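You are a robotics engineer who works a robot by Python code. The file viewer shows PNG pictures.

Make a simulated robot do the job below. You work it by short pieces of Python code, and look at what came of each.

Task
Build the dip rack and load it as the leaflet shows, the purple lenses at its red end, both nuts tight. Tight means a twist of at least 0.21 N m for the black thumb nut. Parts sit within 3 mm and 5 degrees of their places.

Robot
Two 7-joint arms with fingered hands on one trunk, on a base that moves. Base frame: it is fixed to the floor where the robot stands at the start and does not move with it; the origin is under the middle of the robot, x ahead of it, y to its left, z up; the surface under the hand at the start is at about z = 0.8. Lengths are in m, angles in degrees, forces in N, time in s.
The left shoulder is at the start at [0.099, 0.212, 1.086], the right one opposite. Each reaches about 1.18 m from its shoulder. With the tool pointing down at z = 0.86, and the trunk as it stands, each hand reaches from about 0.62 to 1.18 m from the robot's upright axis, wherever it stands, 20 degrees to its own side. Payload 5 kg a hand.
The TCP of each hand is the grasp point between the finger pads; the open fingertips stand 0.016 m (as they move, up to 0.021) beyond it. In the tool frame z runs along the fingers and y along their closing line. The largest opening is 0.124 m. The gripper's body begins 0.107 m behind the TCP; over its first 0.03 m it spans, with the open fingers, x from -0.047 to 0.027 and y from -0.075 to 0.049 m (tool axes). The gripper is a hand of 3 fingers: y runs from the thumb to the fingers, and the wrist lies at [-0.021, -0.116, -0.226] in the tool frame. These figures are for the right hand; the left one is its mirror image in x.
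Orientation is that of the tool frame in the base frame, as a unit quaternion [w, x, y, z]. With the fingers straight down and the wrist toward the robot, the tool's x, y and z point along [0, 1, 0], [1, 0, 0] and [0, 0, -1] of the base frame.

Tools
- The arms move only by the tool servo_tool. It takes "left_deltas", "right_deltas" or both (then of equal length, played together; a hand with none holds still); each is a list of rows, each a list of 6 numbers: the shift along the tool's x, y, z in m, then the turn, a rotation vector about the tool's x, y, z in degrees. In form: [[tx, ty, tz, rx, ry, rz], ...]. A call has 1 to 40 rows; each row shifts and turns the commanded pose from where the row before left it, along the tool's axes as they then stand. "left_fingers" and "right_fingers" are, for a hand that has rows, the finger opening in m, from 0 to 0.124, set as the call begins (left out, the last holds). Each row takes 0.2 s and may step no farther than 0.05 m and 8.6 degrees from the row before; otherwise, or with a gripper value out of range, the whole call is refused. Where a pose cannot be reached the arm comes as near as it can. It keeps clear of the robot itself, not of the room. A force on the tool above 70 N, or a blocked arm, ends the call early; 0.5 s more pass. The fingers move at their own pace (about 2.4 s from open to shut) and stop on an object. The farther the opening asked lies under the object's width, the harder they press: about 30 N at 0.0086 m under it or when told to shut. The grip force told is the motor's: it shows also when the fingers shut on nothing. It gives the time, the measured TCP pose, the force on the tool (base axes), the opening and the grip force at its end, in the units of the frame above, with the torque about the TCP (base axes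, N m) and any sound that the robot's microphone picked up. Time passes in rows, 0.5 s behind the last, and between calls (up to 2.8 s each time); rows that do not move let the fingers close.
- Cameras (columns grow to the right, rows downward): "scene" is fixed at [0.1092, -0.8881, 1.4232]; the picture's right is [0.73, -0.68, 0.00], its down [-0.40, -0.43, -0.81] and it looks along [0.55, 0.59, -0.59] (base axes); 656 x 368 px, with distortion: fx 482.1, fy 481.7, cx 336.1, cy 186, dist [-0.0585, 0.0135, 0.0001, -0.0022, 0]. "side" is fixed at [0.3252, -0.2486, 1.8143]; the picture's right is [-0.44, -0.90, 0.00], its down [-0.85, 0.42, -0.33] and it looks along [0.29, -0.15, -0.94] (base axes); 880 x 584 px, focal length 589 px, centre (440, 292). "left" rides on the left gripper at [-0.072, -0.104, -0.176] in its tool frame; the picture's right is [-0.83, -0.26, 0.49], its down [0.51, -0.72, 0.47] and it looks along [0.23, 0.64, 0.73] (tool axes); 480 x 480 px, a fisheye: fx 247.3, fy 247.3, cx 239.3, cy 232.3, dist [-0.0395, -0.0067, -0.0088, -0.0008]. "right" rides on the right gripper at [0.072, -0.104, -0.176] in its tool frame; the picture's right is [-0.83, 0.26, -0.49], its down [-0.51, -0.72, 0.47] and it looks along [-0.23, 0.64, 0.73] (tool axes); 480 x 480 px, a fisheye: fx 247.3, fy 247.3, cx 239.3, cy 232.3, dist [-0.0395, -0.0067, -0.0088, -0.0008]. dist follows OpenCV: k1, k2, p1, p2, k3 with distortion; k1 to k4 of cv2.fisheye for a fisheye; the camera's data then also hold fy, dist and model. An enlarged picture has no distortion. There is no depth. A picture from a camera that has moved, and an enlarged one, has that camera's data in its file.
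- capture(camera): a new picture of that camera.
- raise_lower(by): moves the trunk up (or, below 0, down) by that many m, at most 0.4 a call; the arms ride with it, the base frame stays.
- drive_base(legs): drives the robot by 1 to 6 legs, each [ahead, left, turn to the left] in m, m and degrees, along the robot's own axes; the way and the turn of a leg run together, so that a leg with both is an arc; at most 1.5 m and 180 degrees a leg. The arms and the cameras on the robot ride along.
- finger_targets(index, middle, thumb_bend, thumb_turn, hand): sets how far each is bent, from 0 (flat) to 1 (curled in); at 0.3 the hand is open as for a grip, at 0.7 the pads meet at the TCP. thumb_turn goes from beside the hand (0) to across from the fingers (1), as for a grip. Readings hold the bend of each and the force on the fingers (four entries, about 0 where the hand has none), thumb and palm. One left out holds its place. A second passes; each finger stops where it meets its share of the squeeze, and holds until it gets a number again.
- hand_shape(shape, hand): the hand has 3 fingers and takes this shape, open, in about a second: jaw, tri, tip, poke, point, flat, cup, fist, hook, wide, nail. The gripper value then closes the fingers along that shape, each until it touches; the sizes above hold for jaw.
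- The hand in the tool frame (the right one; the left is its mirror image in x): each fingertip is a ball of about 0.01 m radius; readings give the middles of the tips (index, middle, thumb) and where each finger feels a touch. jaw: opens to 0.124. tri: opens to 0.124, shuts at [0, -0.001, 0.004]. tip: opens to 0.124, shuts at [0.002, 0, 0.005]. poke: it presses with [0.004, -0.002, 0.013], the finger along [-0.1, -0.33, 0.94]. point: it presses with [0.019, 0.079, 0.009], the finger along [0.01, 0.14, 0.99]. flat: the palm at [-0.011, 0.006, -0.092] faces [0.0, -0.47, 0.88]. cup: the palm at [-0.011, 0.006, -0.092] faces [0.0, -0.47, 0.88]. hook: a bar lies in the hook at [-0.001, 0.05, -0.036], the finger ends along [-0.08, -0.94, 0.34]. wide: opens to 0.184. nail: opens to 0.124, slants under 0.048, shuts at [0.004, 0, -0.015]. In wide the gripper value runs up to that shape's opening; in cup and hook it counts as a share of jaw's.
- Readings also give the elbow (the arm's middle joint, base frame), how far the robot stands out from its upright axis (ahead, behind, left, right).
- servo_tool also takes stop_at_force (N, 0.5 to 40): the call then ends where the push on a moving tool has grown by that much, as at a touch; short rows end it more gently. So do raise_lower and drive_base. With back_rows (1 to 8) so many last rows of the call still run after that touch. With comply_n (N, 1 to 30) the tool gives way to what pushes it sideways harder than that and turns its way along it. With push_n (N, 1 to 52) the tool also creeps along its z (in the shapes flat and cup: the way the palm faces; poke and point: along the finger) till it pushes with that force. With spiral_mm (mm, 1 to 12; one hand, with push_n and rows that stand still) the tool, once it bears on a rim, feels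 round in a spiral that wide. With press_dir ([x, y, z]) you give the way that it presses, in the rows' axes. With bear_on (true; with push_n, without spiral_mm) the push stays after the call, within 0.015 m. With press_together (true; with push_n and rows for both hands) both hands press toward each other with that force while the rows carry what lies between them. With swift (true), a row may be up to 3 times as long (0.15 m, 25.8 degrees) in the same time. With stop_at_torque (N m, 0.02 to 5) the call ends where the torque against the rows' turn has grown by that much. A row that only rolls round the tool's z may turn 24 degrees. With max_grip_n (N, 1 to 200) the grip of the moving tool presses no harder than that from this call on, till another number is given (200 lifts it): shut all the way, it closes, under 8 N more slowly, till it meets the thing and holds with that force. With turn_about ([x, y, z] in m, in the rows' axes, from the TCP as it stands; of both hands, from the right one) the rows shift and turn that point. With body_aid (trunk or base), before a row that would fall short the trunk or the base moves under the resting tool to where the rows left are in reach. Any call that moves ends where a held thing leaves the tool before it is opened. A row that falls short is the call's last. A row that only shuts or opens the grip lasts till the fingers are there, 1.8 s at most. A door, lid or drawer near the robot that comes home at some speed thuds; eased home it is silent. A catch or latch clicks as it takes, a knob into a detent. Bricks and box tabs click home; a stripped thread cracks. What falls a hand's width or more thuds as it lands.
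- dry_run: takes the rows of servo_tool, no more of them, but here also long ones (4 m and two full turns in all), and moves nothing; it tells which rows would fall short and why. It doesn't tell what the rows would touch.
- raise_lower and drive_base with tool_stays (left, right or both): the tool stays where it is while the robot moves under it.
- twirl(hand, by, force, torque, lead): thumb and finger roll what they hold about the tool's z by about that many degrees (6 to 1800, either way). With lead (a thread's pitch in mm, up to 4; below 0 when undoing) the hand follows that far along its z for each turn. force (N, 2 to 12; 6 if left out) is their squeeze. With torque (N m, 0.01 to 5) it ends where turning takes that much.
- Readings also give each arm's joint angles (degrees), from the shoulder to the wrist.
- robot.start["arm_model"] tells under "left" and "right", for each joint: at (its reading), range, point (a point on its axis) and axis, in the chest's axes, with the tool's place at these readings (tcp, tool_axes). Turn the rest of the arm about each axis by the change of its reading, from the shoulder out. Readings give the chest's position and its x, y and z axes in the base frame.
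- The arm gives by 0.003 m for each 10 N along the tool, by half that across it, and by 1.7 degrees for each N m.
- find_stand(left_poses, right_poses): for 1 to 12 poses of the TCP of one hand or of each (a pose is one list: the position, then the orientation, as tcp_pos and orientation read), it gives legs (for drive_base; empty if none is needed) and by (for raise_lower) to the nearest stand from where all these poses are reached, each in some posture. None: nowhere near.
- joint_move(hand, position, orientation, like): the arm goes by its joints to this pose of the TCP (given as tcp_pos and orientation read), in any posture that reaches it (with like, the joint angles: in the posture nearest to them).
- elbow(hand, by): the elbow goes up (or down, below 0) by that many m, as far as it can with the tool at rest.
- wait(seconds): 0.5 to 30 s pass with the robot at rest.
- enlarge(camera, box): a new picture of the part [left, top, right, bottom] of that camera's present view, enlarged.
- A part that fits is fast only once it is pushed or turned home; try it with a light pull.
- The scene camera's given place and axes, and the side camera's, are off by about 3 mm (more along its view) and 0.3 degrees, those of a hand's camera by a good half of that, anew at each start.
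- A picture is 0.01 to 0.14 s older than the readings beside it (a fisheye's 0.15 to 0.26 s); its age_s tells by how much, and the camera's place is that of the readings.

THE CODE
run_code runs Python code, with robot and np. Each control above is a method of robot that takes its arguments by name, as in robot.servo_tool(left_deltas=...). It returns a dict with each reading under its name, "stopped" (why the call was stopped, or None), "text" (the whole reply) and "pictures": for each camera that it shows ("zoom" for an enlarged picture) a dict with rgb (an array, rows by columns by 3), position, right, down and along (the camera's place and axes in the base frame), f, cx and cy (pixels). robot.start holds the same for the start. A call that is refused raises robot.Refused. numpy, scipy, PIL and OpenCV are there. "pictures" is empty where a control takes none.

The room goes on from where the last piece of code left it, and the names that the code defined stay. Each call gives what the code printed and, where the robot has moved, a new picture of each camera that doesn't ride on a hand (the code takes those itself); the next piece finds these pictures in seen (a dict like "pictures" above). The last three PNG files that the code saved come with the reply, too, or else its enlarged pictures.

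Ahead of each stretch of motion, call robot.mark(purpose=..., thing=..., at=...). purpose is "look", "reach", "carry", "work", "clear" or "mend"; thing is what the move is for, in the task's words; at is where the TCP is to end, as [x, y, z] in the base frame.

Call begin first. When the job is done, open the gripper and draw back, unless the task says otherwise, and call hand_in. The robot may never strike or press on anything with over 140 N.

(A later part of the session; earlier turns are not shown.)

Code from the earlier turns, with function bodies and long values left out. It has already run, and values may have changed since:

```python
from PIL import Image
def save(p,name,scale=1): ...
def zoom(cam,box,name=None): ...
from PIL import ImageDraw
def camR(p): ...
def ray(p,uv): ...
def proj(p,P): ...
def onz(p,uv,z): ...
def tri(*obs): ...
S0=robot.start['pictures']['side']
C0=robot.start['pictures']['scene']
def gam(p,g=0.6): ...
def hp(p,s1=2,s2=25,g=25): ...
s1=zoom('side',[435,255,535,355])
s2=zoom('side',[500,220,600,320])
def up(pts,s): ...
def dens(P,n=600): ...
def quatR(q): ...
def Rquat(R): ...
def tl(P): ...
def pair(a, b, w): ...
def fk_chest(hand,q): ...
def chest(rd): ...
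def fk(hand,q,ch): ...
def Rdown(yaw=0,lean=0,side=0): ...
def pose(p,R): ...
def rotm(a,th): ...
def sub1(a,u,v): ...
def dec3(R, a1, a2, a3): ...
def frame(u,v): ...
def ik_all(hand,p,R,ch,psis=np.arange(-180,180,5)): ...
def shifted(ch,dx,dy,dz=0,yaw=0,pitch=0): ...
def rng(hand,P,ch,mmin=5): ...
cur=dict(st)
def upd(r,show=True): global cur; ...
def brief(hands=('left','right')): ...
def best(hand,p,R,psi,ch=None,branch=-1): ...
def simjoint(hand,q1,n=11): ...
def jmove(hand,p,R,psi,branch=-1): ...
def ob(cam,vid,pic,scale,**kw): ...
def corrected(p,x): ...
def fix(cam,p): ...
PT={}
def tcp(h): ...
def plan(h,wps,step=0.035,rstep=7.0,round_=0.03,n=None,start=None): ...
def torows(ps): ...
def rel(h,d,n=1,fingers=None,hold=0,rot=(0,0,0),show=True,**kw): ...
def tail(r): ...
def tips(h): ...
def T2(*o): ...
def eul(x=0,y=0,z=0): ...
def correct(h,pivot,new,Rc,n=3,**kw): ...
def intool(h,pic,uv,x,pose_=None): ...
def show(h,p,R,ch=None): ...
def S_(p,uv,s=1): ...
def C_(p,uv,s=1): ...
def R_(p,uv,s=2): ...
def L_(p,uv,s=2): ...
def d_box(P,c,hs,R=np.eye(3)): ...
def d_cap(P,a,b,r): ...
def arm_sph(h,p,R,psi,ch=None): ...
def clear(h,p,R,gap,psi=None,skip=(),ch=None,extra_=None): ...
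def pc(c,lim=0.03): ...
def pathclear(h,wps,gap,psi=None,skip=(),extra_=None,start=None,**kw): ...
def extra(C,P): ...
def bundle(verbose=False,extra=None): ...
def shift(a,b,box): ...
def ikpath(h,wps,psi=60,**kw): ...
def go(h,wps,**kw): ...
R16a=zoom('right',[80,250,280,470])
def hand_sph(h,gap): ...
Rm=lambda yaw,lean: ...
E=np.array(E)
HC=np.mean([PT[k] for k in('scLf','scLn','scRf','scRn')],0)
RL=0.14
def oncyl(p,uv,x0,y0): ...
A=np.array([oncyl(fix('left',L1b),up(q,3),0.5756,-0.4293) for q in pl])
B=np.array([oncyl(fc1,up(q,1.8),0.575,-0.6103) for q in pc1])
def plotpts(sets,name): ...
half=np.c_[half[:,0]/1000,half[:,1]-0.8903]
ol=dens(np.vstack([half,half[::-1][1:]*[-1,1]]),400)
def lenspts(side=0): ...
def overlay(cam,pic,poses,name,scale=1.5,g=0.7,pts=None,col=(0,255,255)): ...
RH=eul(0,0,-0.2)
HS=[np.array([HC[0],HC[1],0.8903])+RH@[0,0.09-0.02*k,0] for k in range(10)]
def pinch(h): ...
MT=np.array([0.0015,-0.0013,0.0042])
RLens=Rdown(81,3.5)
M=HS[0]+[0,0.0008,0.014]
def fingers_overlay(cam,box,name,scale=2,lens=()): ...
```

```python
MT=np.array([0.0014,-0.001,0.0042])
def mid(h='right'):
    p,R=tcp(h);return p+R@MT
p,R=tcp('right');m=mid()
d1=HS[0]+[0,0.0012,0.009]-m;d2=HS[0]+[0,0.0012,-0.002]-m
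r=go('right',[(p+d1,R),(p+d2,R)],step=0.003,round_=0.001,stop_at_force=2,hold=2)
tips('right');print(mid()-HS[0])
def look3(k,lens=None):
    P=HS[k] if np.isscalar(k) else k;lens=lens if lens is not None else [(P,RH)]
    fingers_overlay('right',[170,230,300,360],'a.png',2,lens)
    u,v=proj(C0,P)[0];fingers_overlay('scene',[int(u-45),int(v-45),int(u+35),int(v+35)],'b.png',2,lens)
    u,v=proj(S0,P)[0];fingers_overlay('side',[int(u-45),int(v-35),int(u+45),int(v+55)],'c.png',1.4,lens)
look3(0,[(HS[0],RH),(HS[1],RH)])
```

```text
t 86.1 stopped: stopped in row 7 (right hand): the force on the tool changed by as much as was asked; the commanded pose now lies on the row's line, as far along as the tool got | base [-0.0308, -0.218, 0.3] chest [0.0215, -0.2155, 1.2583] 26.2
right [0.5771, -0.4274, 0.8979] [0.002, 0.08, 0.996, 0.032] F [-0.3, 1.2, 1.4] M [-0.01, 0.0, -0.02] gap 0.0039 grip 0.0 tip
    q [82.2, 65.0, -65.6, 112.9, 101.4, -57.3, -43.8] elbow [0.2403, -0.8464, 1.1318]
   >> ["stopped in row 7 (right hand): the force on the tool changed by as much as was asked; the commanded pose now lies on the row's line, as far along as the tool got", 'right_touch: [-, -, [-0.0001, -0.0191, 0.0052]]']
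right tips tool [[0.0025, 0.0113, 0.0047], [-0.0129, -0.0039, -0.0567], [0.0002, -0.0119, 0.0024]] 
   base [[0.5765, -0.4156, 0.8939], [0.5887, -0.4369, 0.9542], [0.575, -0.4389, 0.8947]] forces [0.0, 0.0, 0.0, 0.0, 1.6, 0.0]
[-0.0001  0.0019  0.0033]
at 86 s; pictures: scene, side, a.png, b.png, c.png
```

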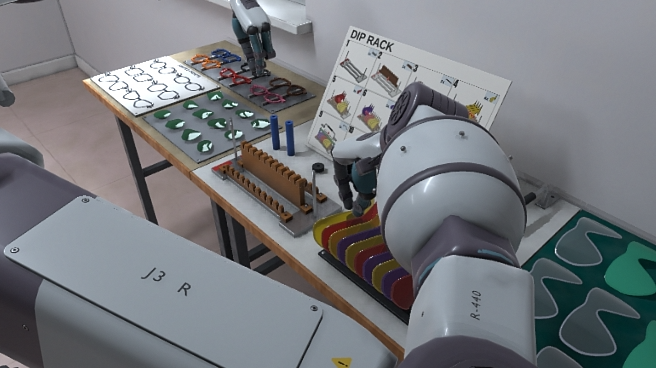

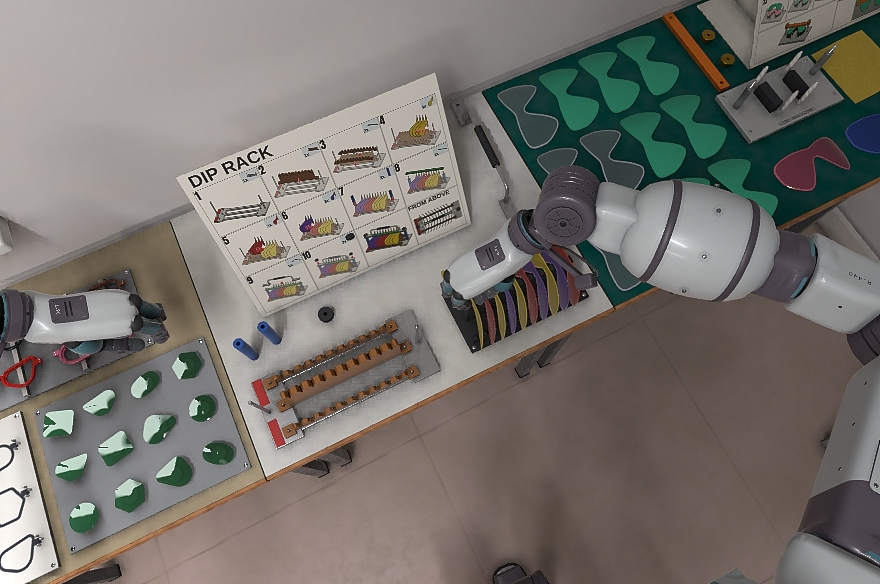

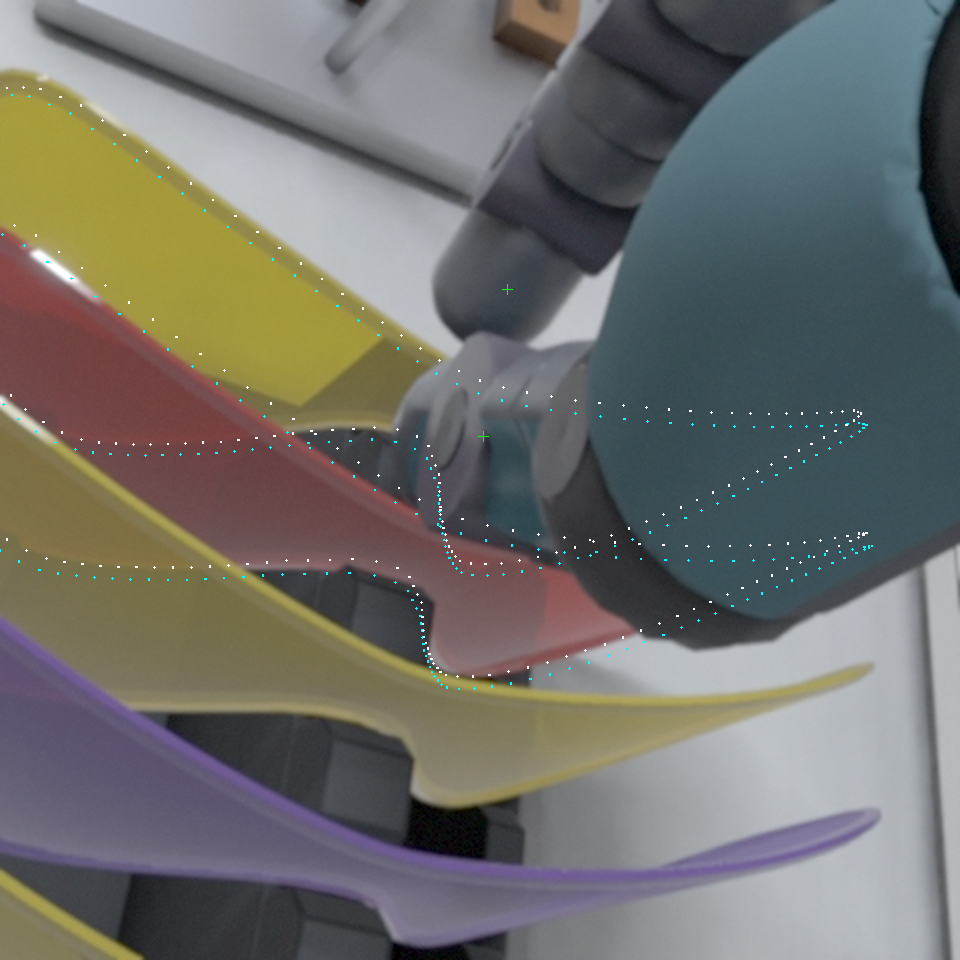

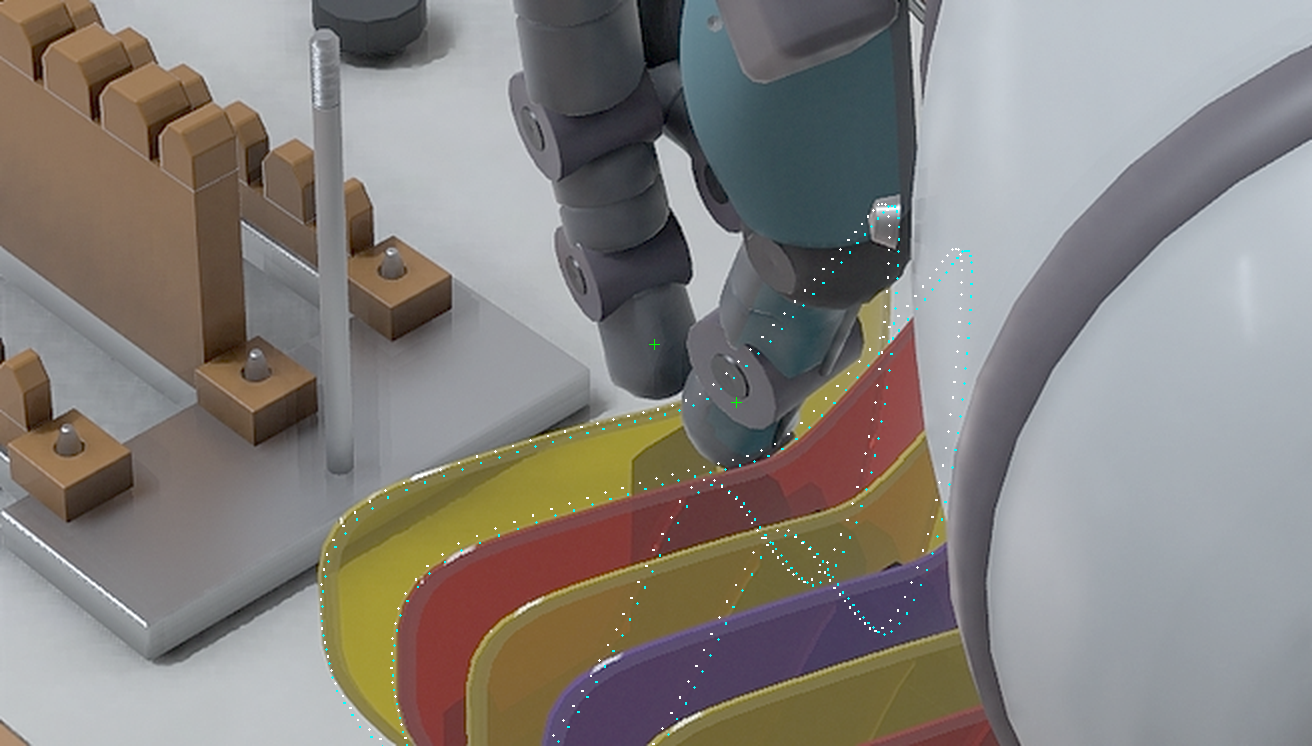

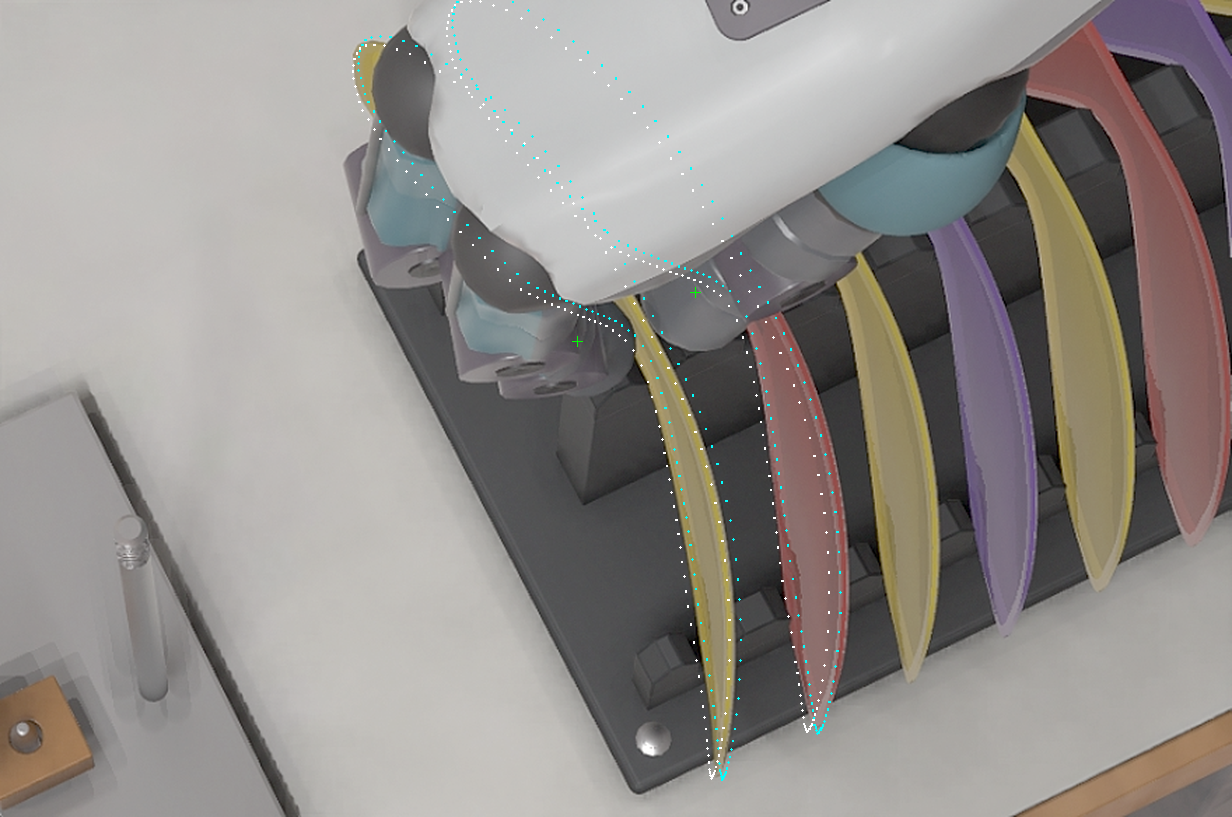

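```python
p,R=tcp('right')
r=go('right',[(p+(0,0.0013,-0.001),R),(p+(0,0.0015,-0.0055),R)],n=5,round_=0.0005,stop_at_force=3.5,hold=2)
tips('right');print(mid()-HS[0])
look3(0,[(HS[0],RH),(HS[1],RH)])
```

```text
t 87.5 stopped: stopped in row 5 (right hand): the force on the tool changed by as much as was asked; the commanded pose now lies on the row's line, as far along as the tool got | base [-0.0308, -0.2179, 0.3] chest [0.0214, -0.2154, 1.2583] 26.2
right [0.5778, -0.4274, 0.8972] [0.002, 0.08, 0.996, 0.032] F [-0.5, 2.7, 0.9] M [-0.02, -0.01, 0.04] gap 0.0041 grip 0.1 tip
    q [82.1, 64.8, -65.5, 112.8, 101.2, -57.3, -43.8] elbow [0.2387, -0.8473, 1.1316]
   >> ["stopped in row 5 (right hand): the force on the tool changed by as much as was asked; the commanded pose now lies on the row's line, as far along as the tool got", 'right_touch: [-, -, [-0.001, -0.0181, 0.0035]]']
right tips tool [[0.0025, 0.0113, 0.0047], [-0.0129, -0.0039, -0.0567], [0.0004, -0.0123, 0.0044]] 
   base [[0.5772, -0.4156, 0.8932], [0.5894, -0.4369, 0.9535], [0.5755, -0.4392, 0.892]] forces [0.0, 0.1, 0.1, 0.0, 4.7, 0.1]
[0.0006 0.0019 0.0026]
at 88 s; pictures: scene, side, a.png, b.png, c.png
```

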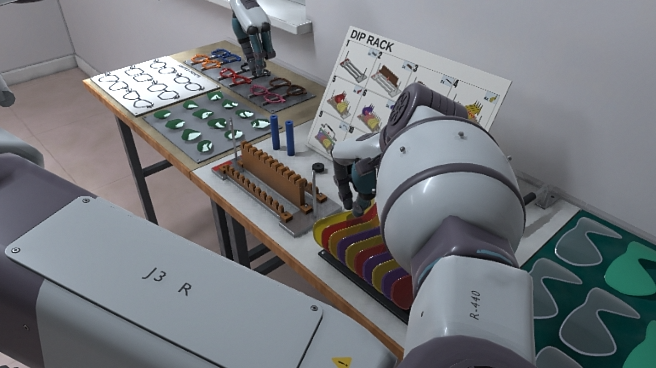

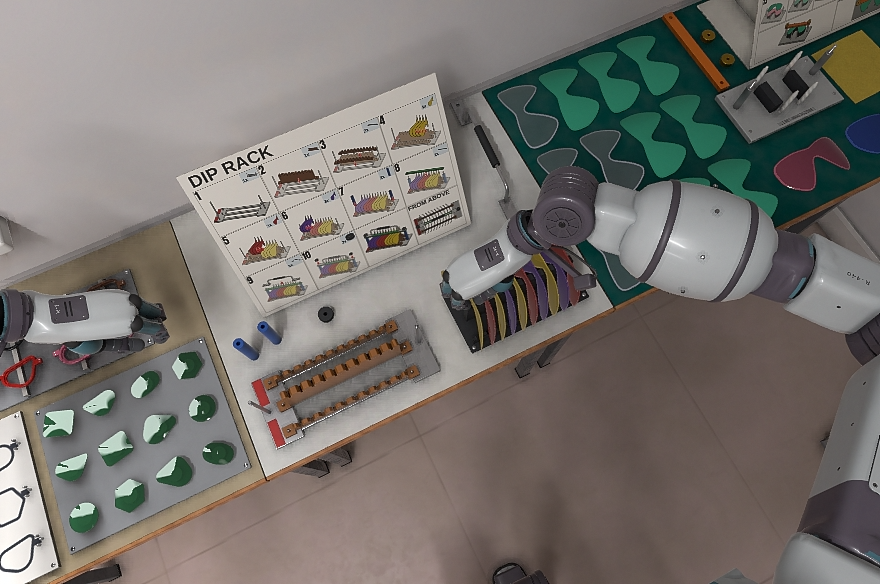

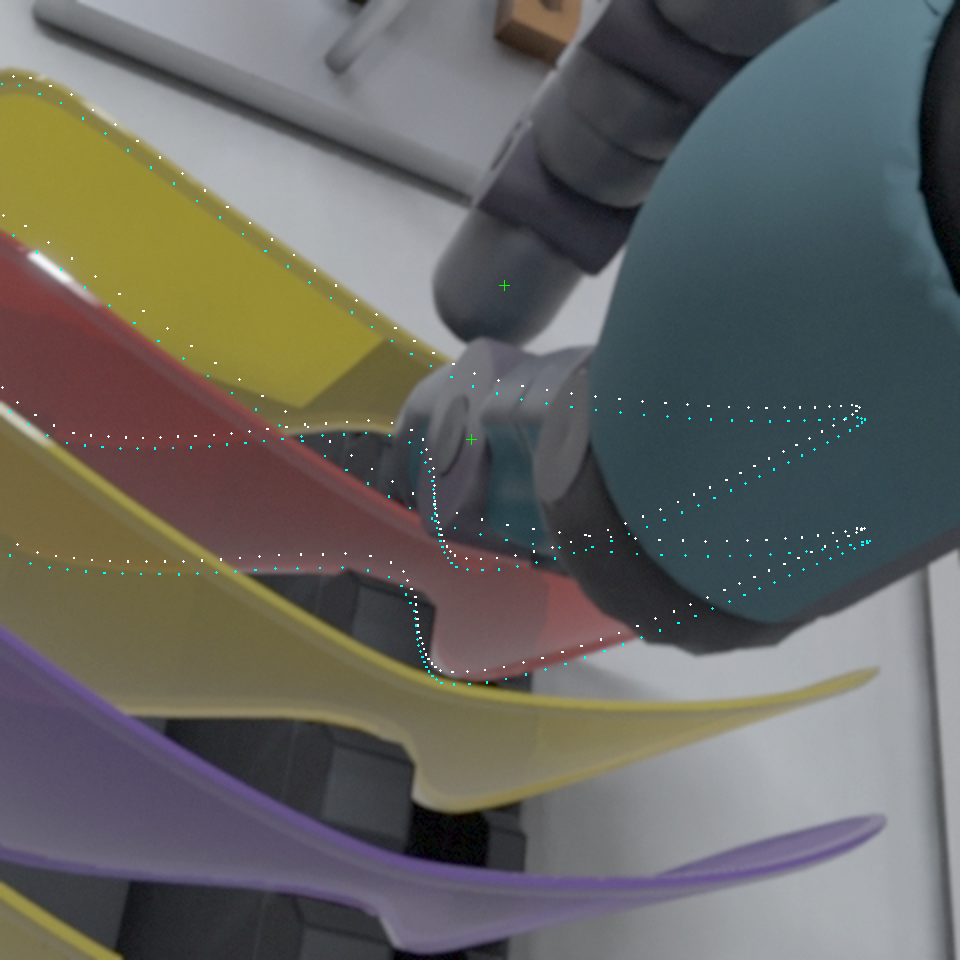

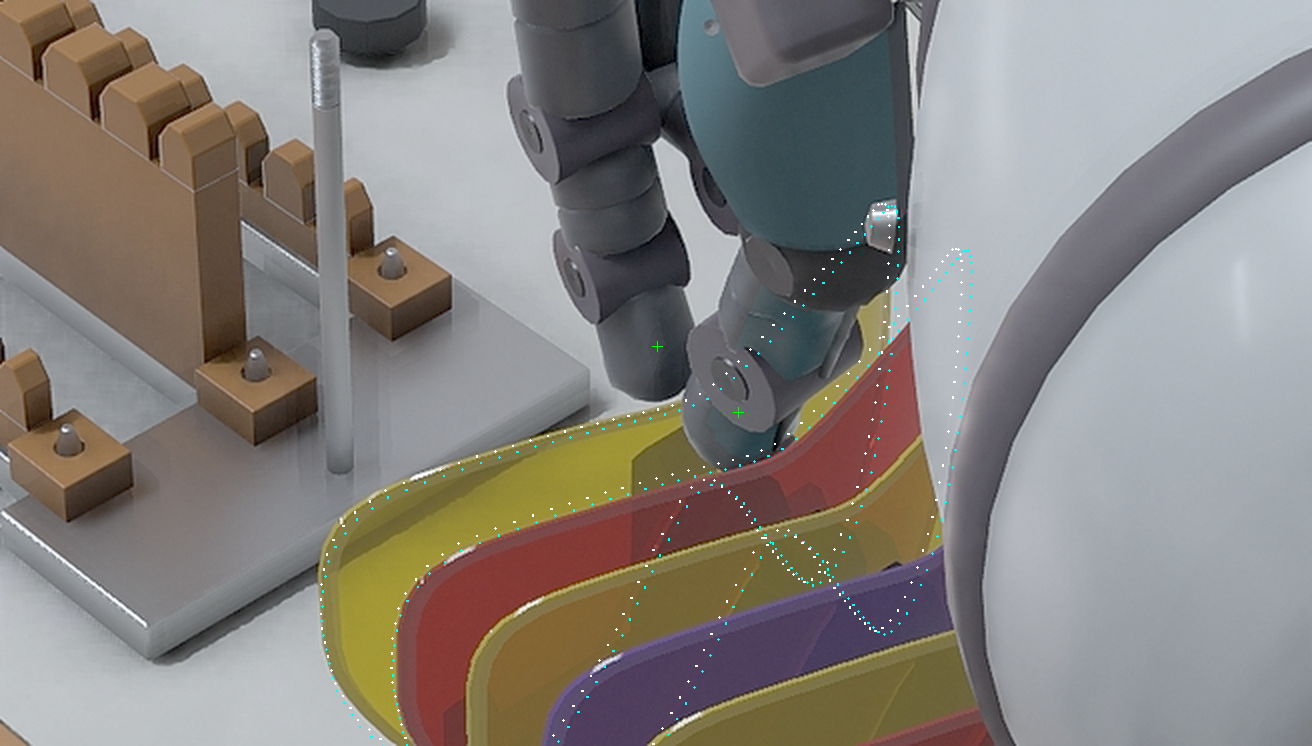

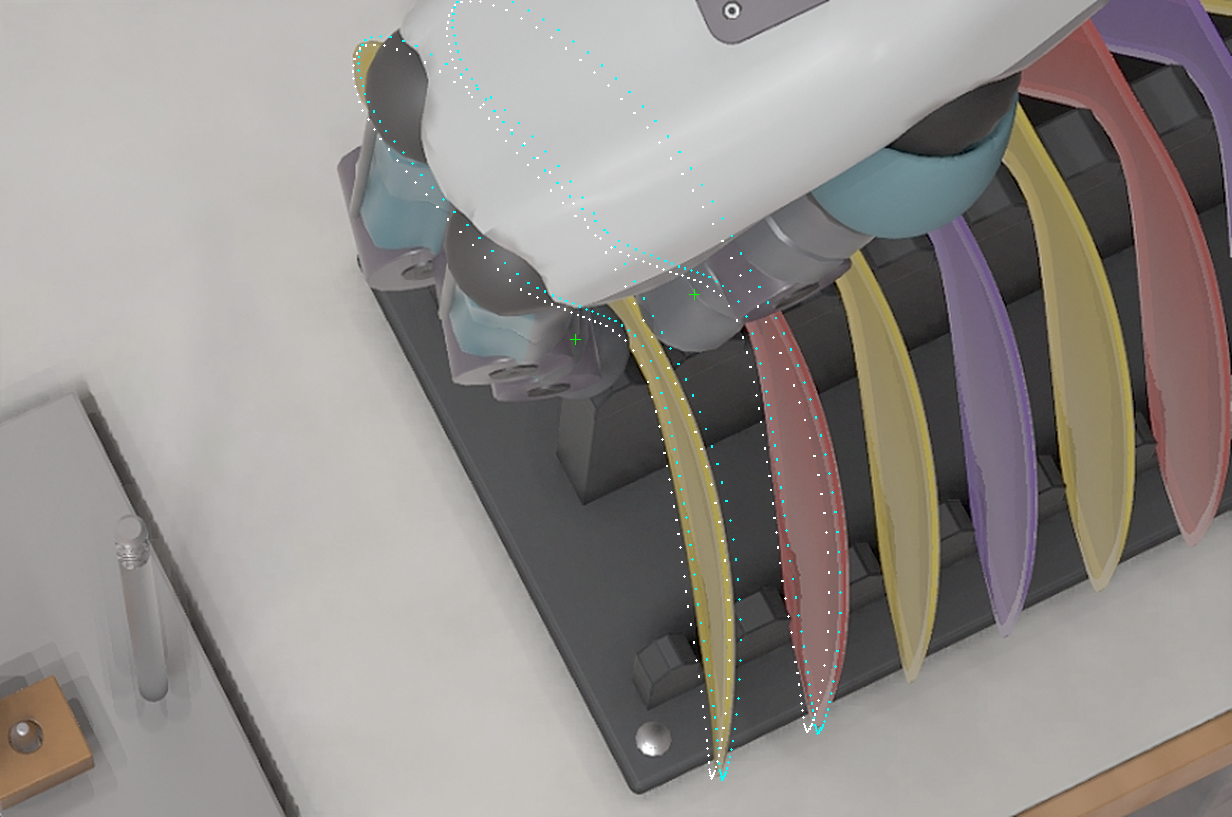

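```python
r=rel('right',(0,0,0),fingers=0.0,hold=3,max_grip_n=20)
tips('right');print(mid()-HS[0])
look3(0,[(HS[0],RH),(HS[1],RH)])
```

```text
t 88.9 stopped: None | base [-0.0308, -0.218, 0.3] chest [0.0215, -0.2159, 1.2583] 26.3
right [0.5784, -0.4287, 0.8955] [0.002, 0.082, 0.996, 0.031] F [1.4, -1.7, 0.4] M [-0.02, -0.05, -0.09] gap 0.0032 grip 20.4 tip
    q [82.0, 64.9, -65.5, 112.7, 101.2, -57.2, -43.8] elbow [0.2398, -0.8487, 1.1307]
   >> ['left_mean force: [0.01, -0.13, 0.16]', 'right_mean force: [0.43, -0.33, 0.45]', 'right_touch: [[0.008, -0.0001, 0.0037], -, [0.0036, -0.0008, 0.0039]]']
right tips tool [[0.0094, 0.0063, 0.0047], [-0.0131, -0.0048, -0.0668], [0.0019, -0.0094, 0.0026]] 
   base [[0.5702, -0.4207, 0.8912], [0.5899, -0.4397, 0.9619], [0.575, -0.4375, 0.8923]] forces [15.0, 0.0, 0.1, 0.1, 17.6, 0.1]
[0.0012 0.0006 0.0009]
at 89 s; pictures: scene, side, a.png, b.png, c.png
```

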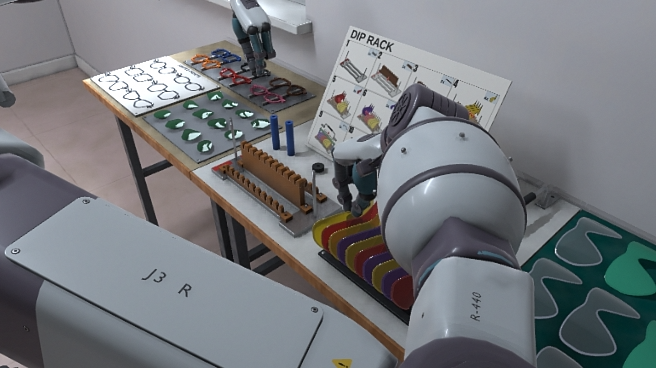

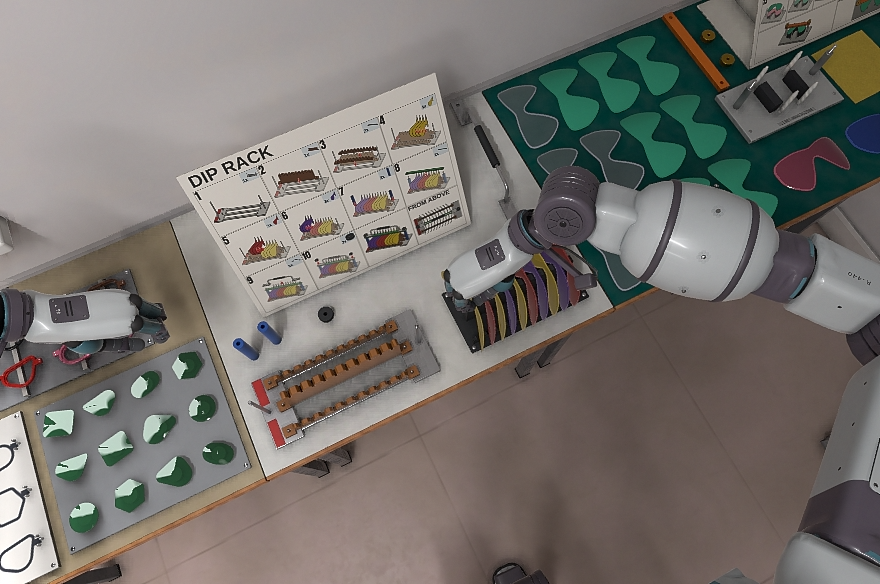

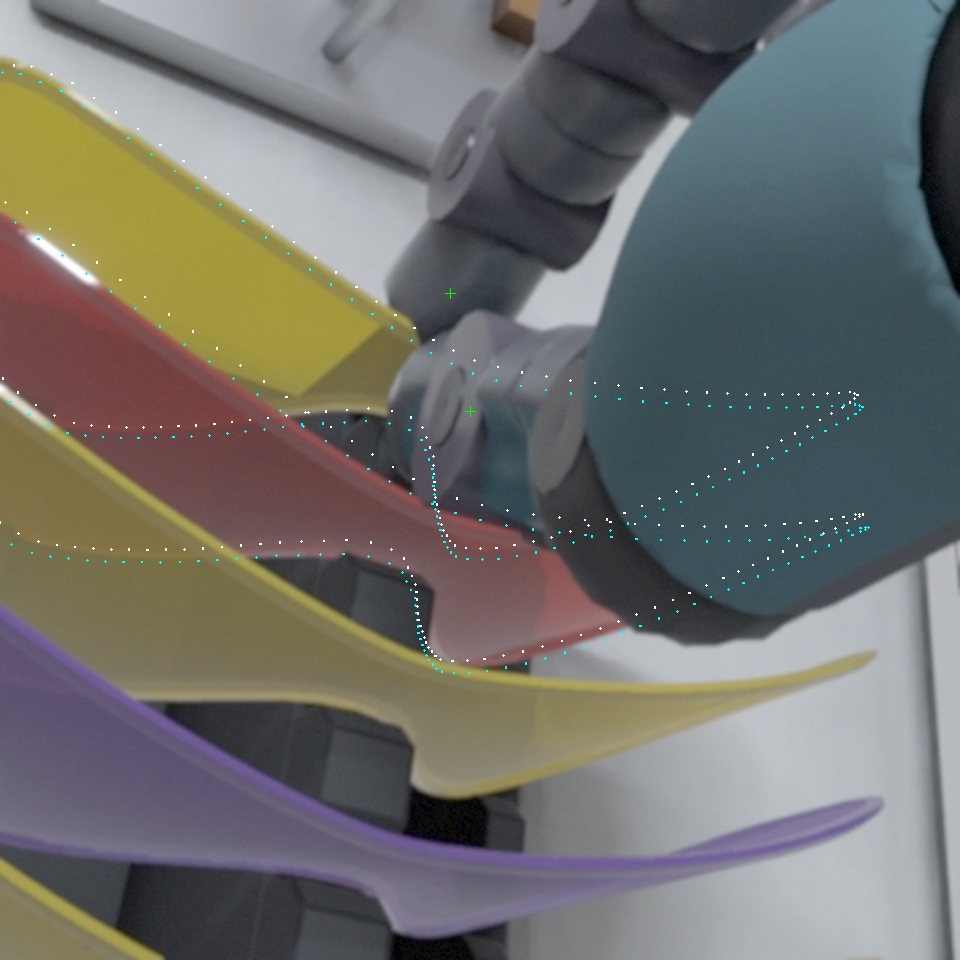

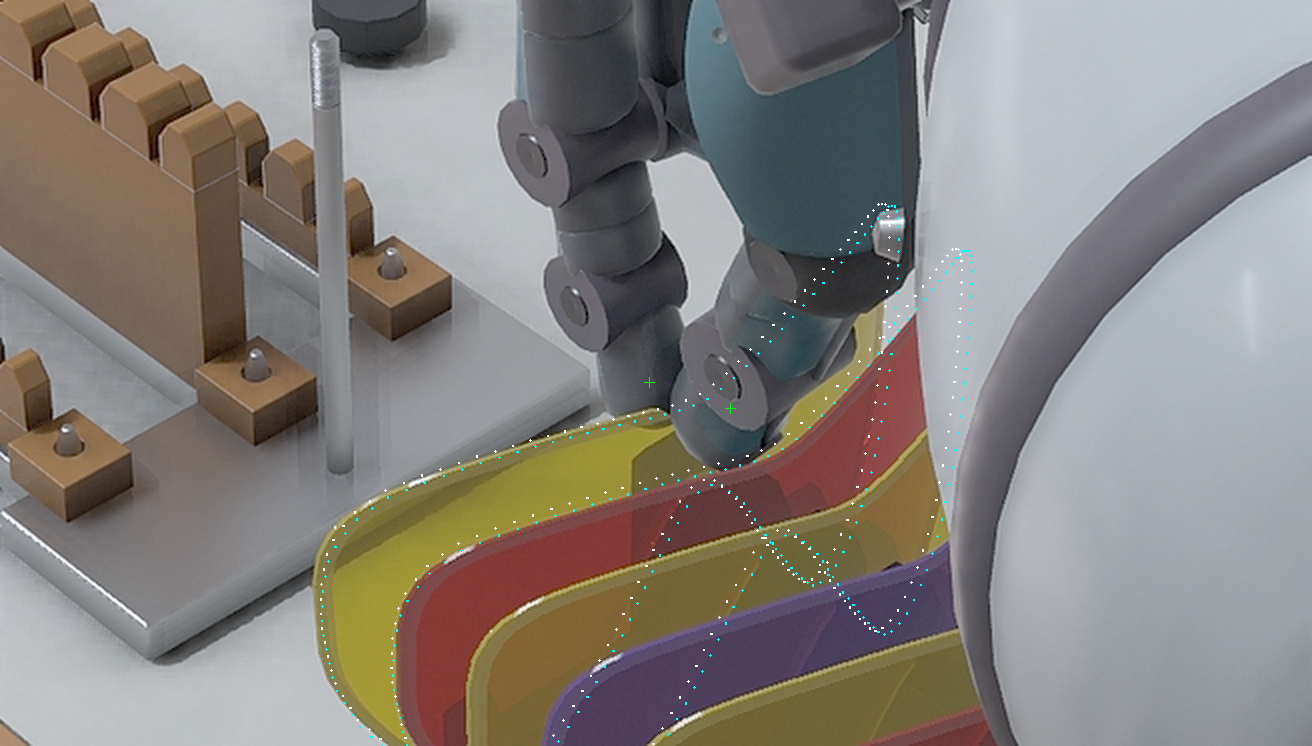

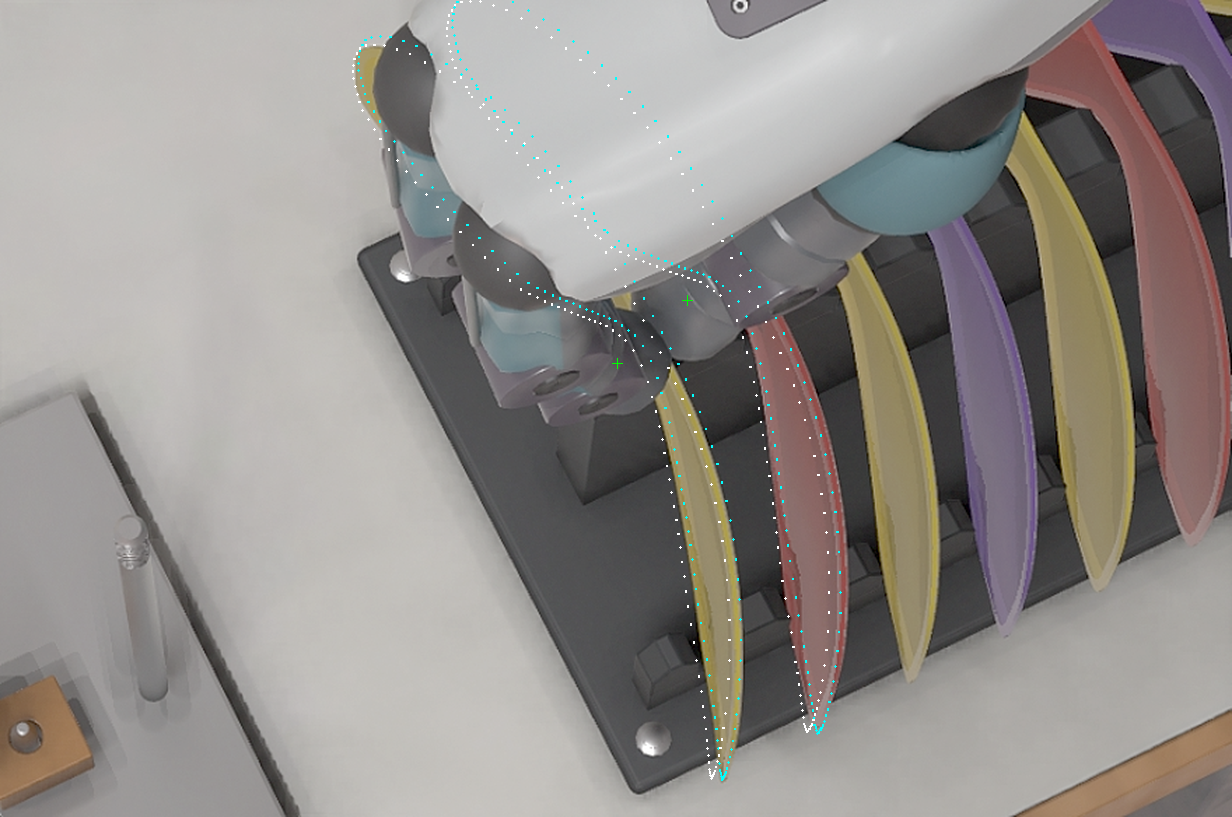

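```python
r=rel('right',(0,0,0),fingers=0.0,hold=3,max_grip_n=10)
tips('right');print(mid()-HS[0],pinch('right'))
look3(0,[(HS[0],RH),(HS[1],RH)])
```

```text
t 89.8 stopped: None | base [-0.0308, -0.218, 0.3] chest [0.0214, -0.2158, 1.2583] 26.2
right [0.5789, -0.4274, 0.8955] [0.003, 0.08, 0.996, 0.03] F [0.0, -1.8, 0.3] M [-0.02, 0.04, -0.03] gap 0.0003 grip 10.3 tip
    q [82.0, 64.9, -65.5, 112.7, 101.3, -57.3, -43.9] elbow [0.2417, -0.8484, 1.132]
   >> ['left_mean force: [0.32, -0.2, -0.31]', 'right_mean force: [-0.14, -1.81, 0.17]', 'right_touch: [[0.0029, 0.0, 0.0052], -, [0.0008, -0.0019, 0.0045]]']
right tips tool [[0.004, 0.0071, 0.0052], [-0.0129, -0.0026, -0.0709], [-0.0002, -0.0103, 0.0028]] 
   base [[0.5761, -0.4195, 0.8907], [0.5905, -0.4362, 0.9661], [0.5775, -0.4374, 0.8921]] forces [7.7, 0.0, 0.1, 0.0, 9.4, 0.1]
[0.0018 0.0019 0.0009] (array([ 0.5768, -0.4284,  0.8914]), np.float64(0.018059900331950877), np.float64(94.2946880168048), np.float64(-4.292313729800921))
at 90 s; pictures: scene, side, a.png, b.png, c.png
```

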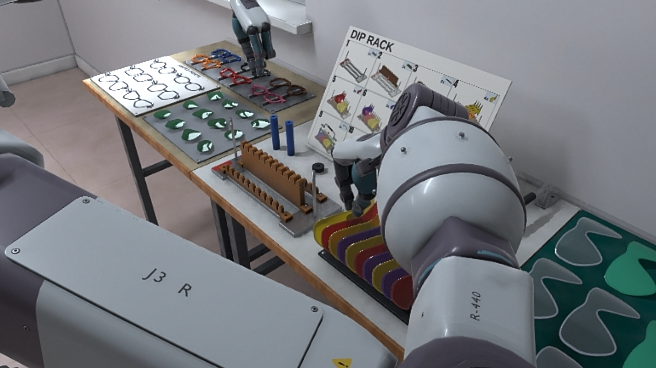

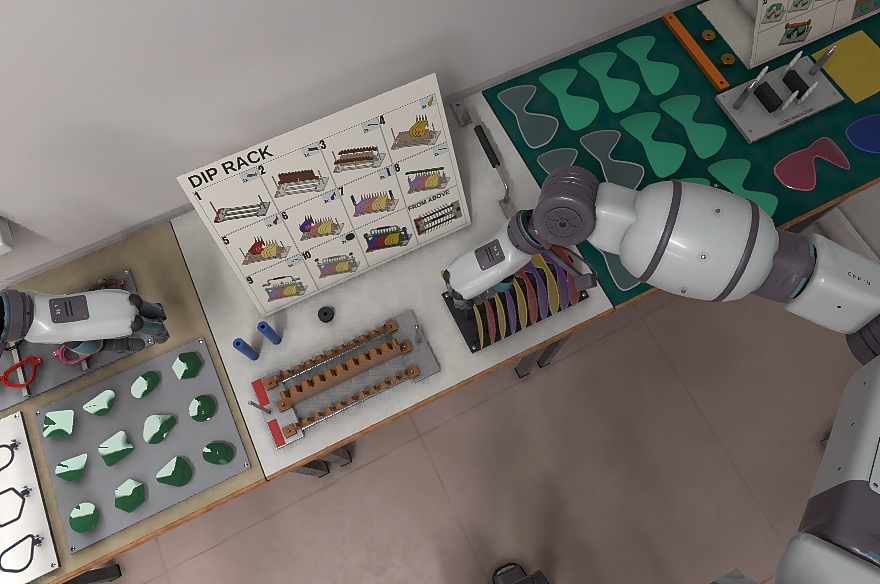

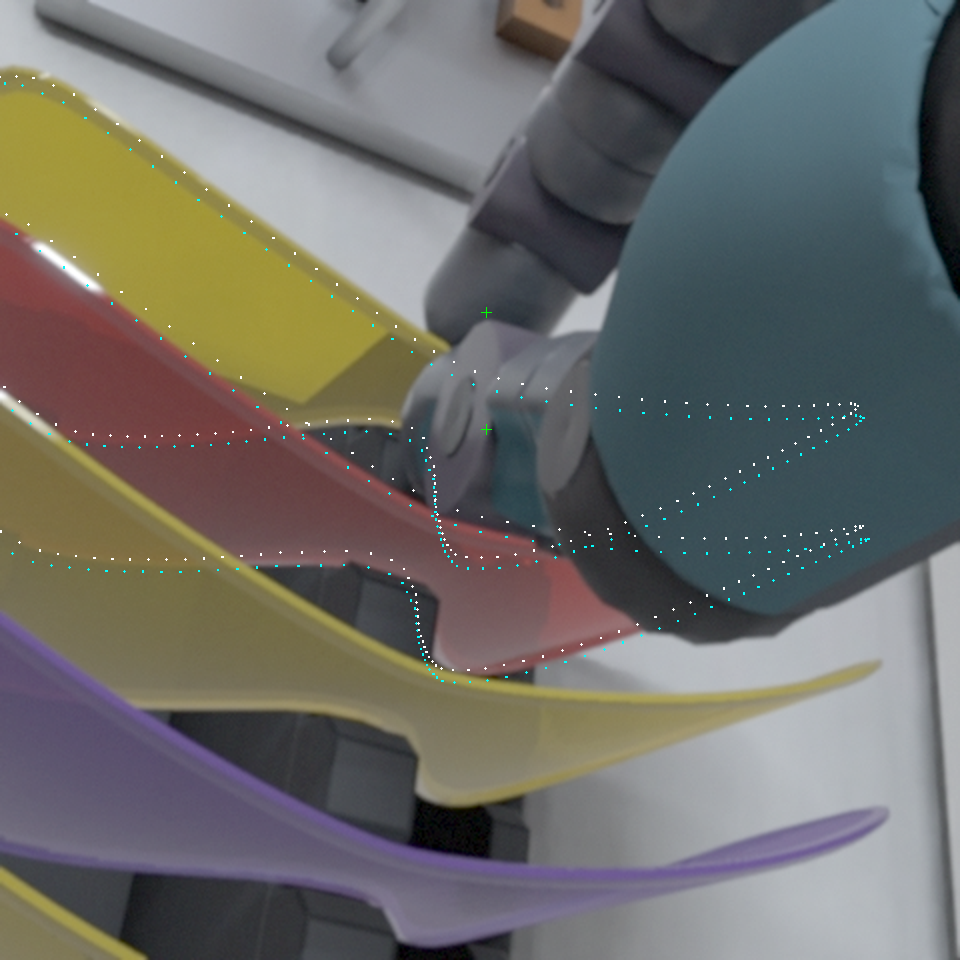

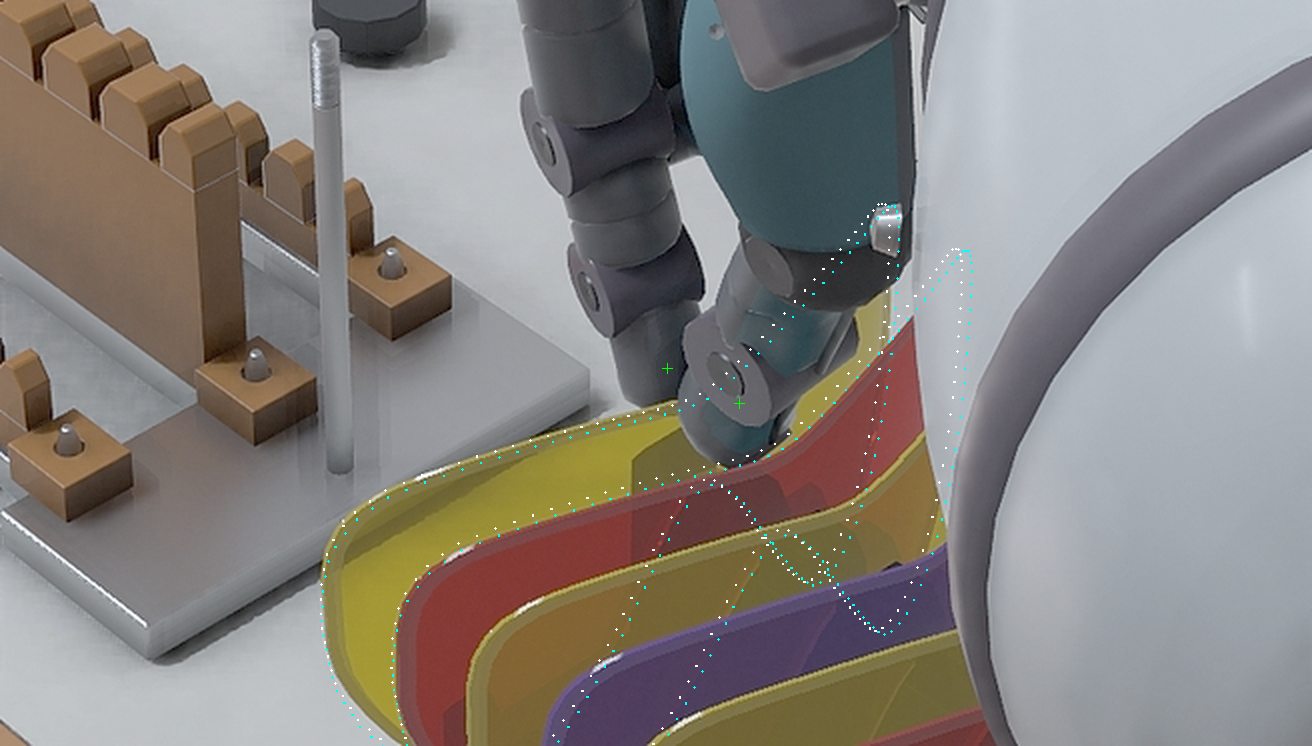

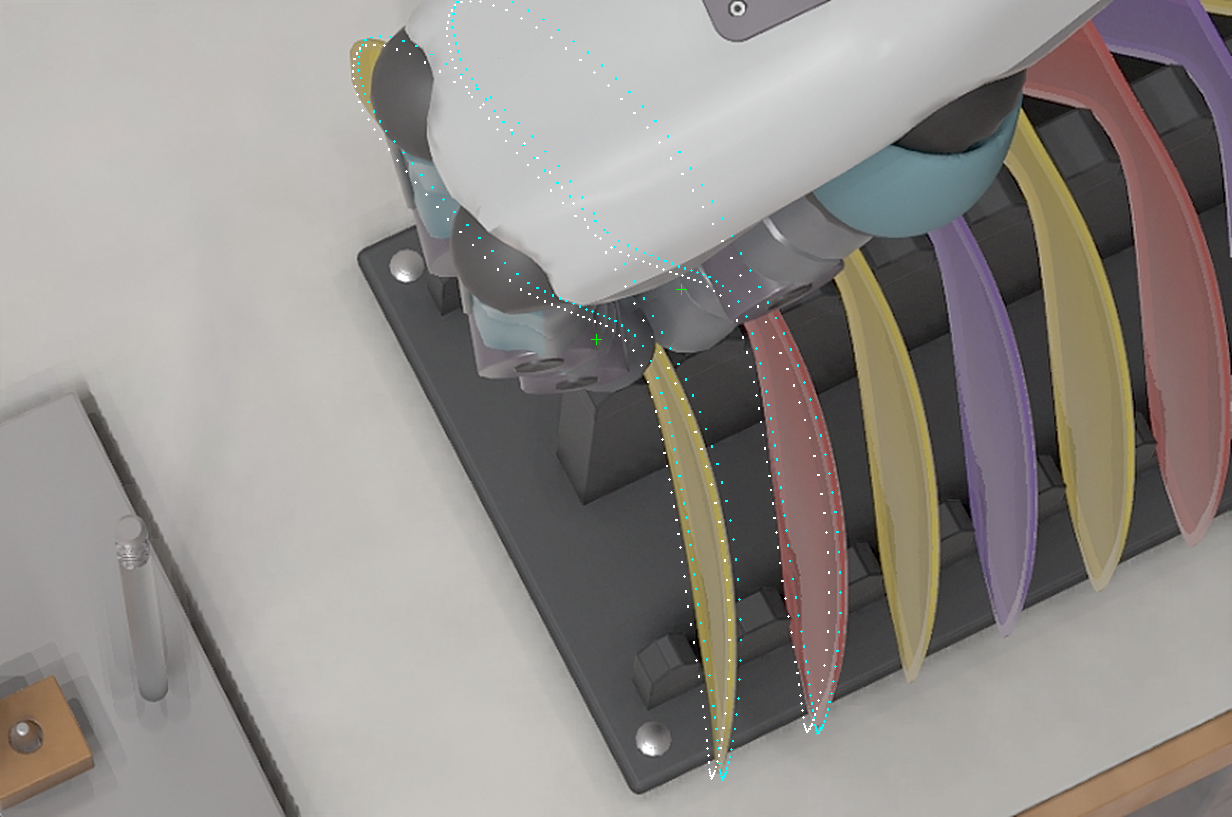

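```python
def lens_in_tool(o,Rl):
    p,R=tcp('right');return R.T@(o-p),R.T@Rl
def lens_now(LT):
    p,R=tcp('right');return p+R@LT[0],R@LT[1]
LT=lens_in_tool(HS[0]+[0,0.0015,0],RH)
RS=[np.array([(PT['pinLm'][0]+PT['pinRm'][0])/2,(PT['pinLm'][1]+PT['pinRm'][1])/2,0.8943])+eul(0,0,-0.18)@[0,-0.09+0.02*k,0] for k in range(10)]
robot.mark(purpose='carry',thing='yellow lens',at=list(map(float,RS[0]+[0,0,0.008])))
p,R=tcp('right')
r=go('right',[(p+(0,-0.0007,0.002),R),(p+(0,-0.0007,0.026),R)],step=0.006,round_=0.001,hold=2,stop_at_force=5)
tips('right');print(pinch('right'))
def look4(LT,extra=()):
    o,Rl=lens_now(LT);lens=[(o,Rl)]+list(extra);P=o+[0,0.008,-0.035]
    global zs,zc,zl,zr
    u,v=proj(S0,P)[0];zs=zoom('side',[int(u-70),int(v-65),int(u+70),int(v+65)]);overlay('side',zs,lens,'a.png',1.4)
    Lc=robot.capture(camera='left')['pictures']['left'];u,v=proj(Lc,P)[0];w=int(0.11/np.linalg.norm(P-Lc['position'])*247)
    zl=zoom('left',[int(u-w),int(v-w),int(u+w),int(v+w)]);overlay('left',zl,lens,'b.png',2)
    zr=zoom('right',[120,190,340,400]);overlay('right',zr,lens,'c.png',2)
    u,v=proj(C0,P)[0];zc=zoom('scene',[int(u-65),int(v-55),int(u+65),int(v+55)])
look4(LT)
```

```text
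t 91.7 stopped: None | base [-0.0308, -0.218, 0.3] chest [0.0215, -0.2157, 1.2583] 26.3
right [0.5775, -0.4288, 0.9212] [0.003, 0.08, 0.996, 0.03] F [0.7, -0.6, -0.2] M [-0.02, 0.01, 0.02] gap 0.0005 grip 9.7 tip
    q [83.4, 65.3, -64.1, 113.6, 102.2, -59.1, -42.5] elbow [0.2405, -0.8487, 1.1415]
   >> ['left_mean force: [-0.19, 0.07, 0.18]', 'right_mean force: [-0.18, -0.12, -0.14]', 'right_touch: [[0.0023, 0.0001, 0.0046], -, [0.0012, -0.0012, 0.0039]]']
right tips tool [[0.004, 0.0071, 0.0052], [-0.0129, -0.0026, -0.0709], [-0.0002, -0.0103, 0.0028]] 
   base [[0.5747, -0.4209, 0.9164], [0.5891, -0.4376, 0.9918], [0.5761, -0.4388, 0.9178]] forces [7.7, 0.1, 0.0, 0.0, 7.7, 0.1]
(array([ 0.5754, -0.4298,  0.9171]), np.float64(0.018059900331950877), np.float64(94.2946880168048), np.float64(-4.292313729800921))
at 92 s; pictures: scene, side, a.png, b.png, c.png
```

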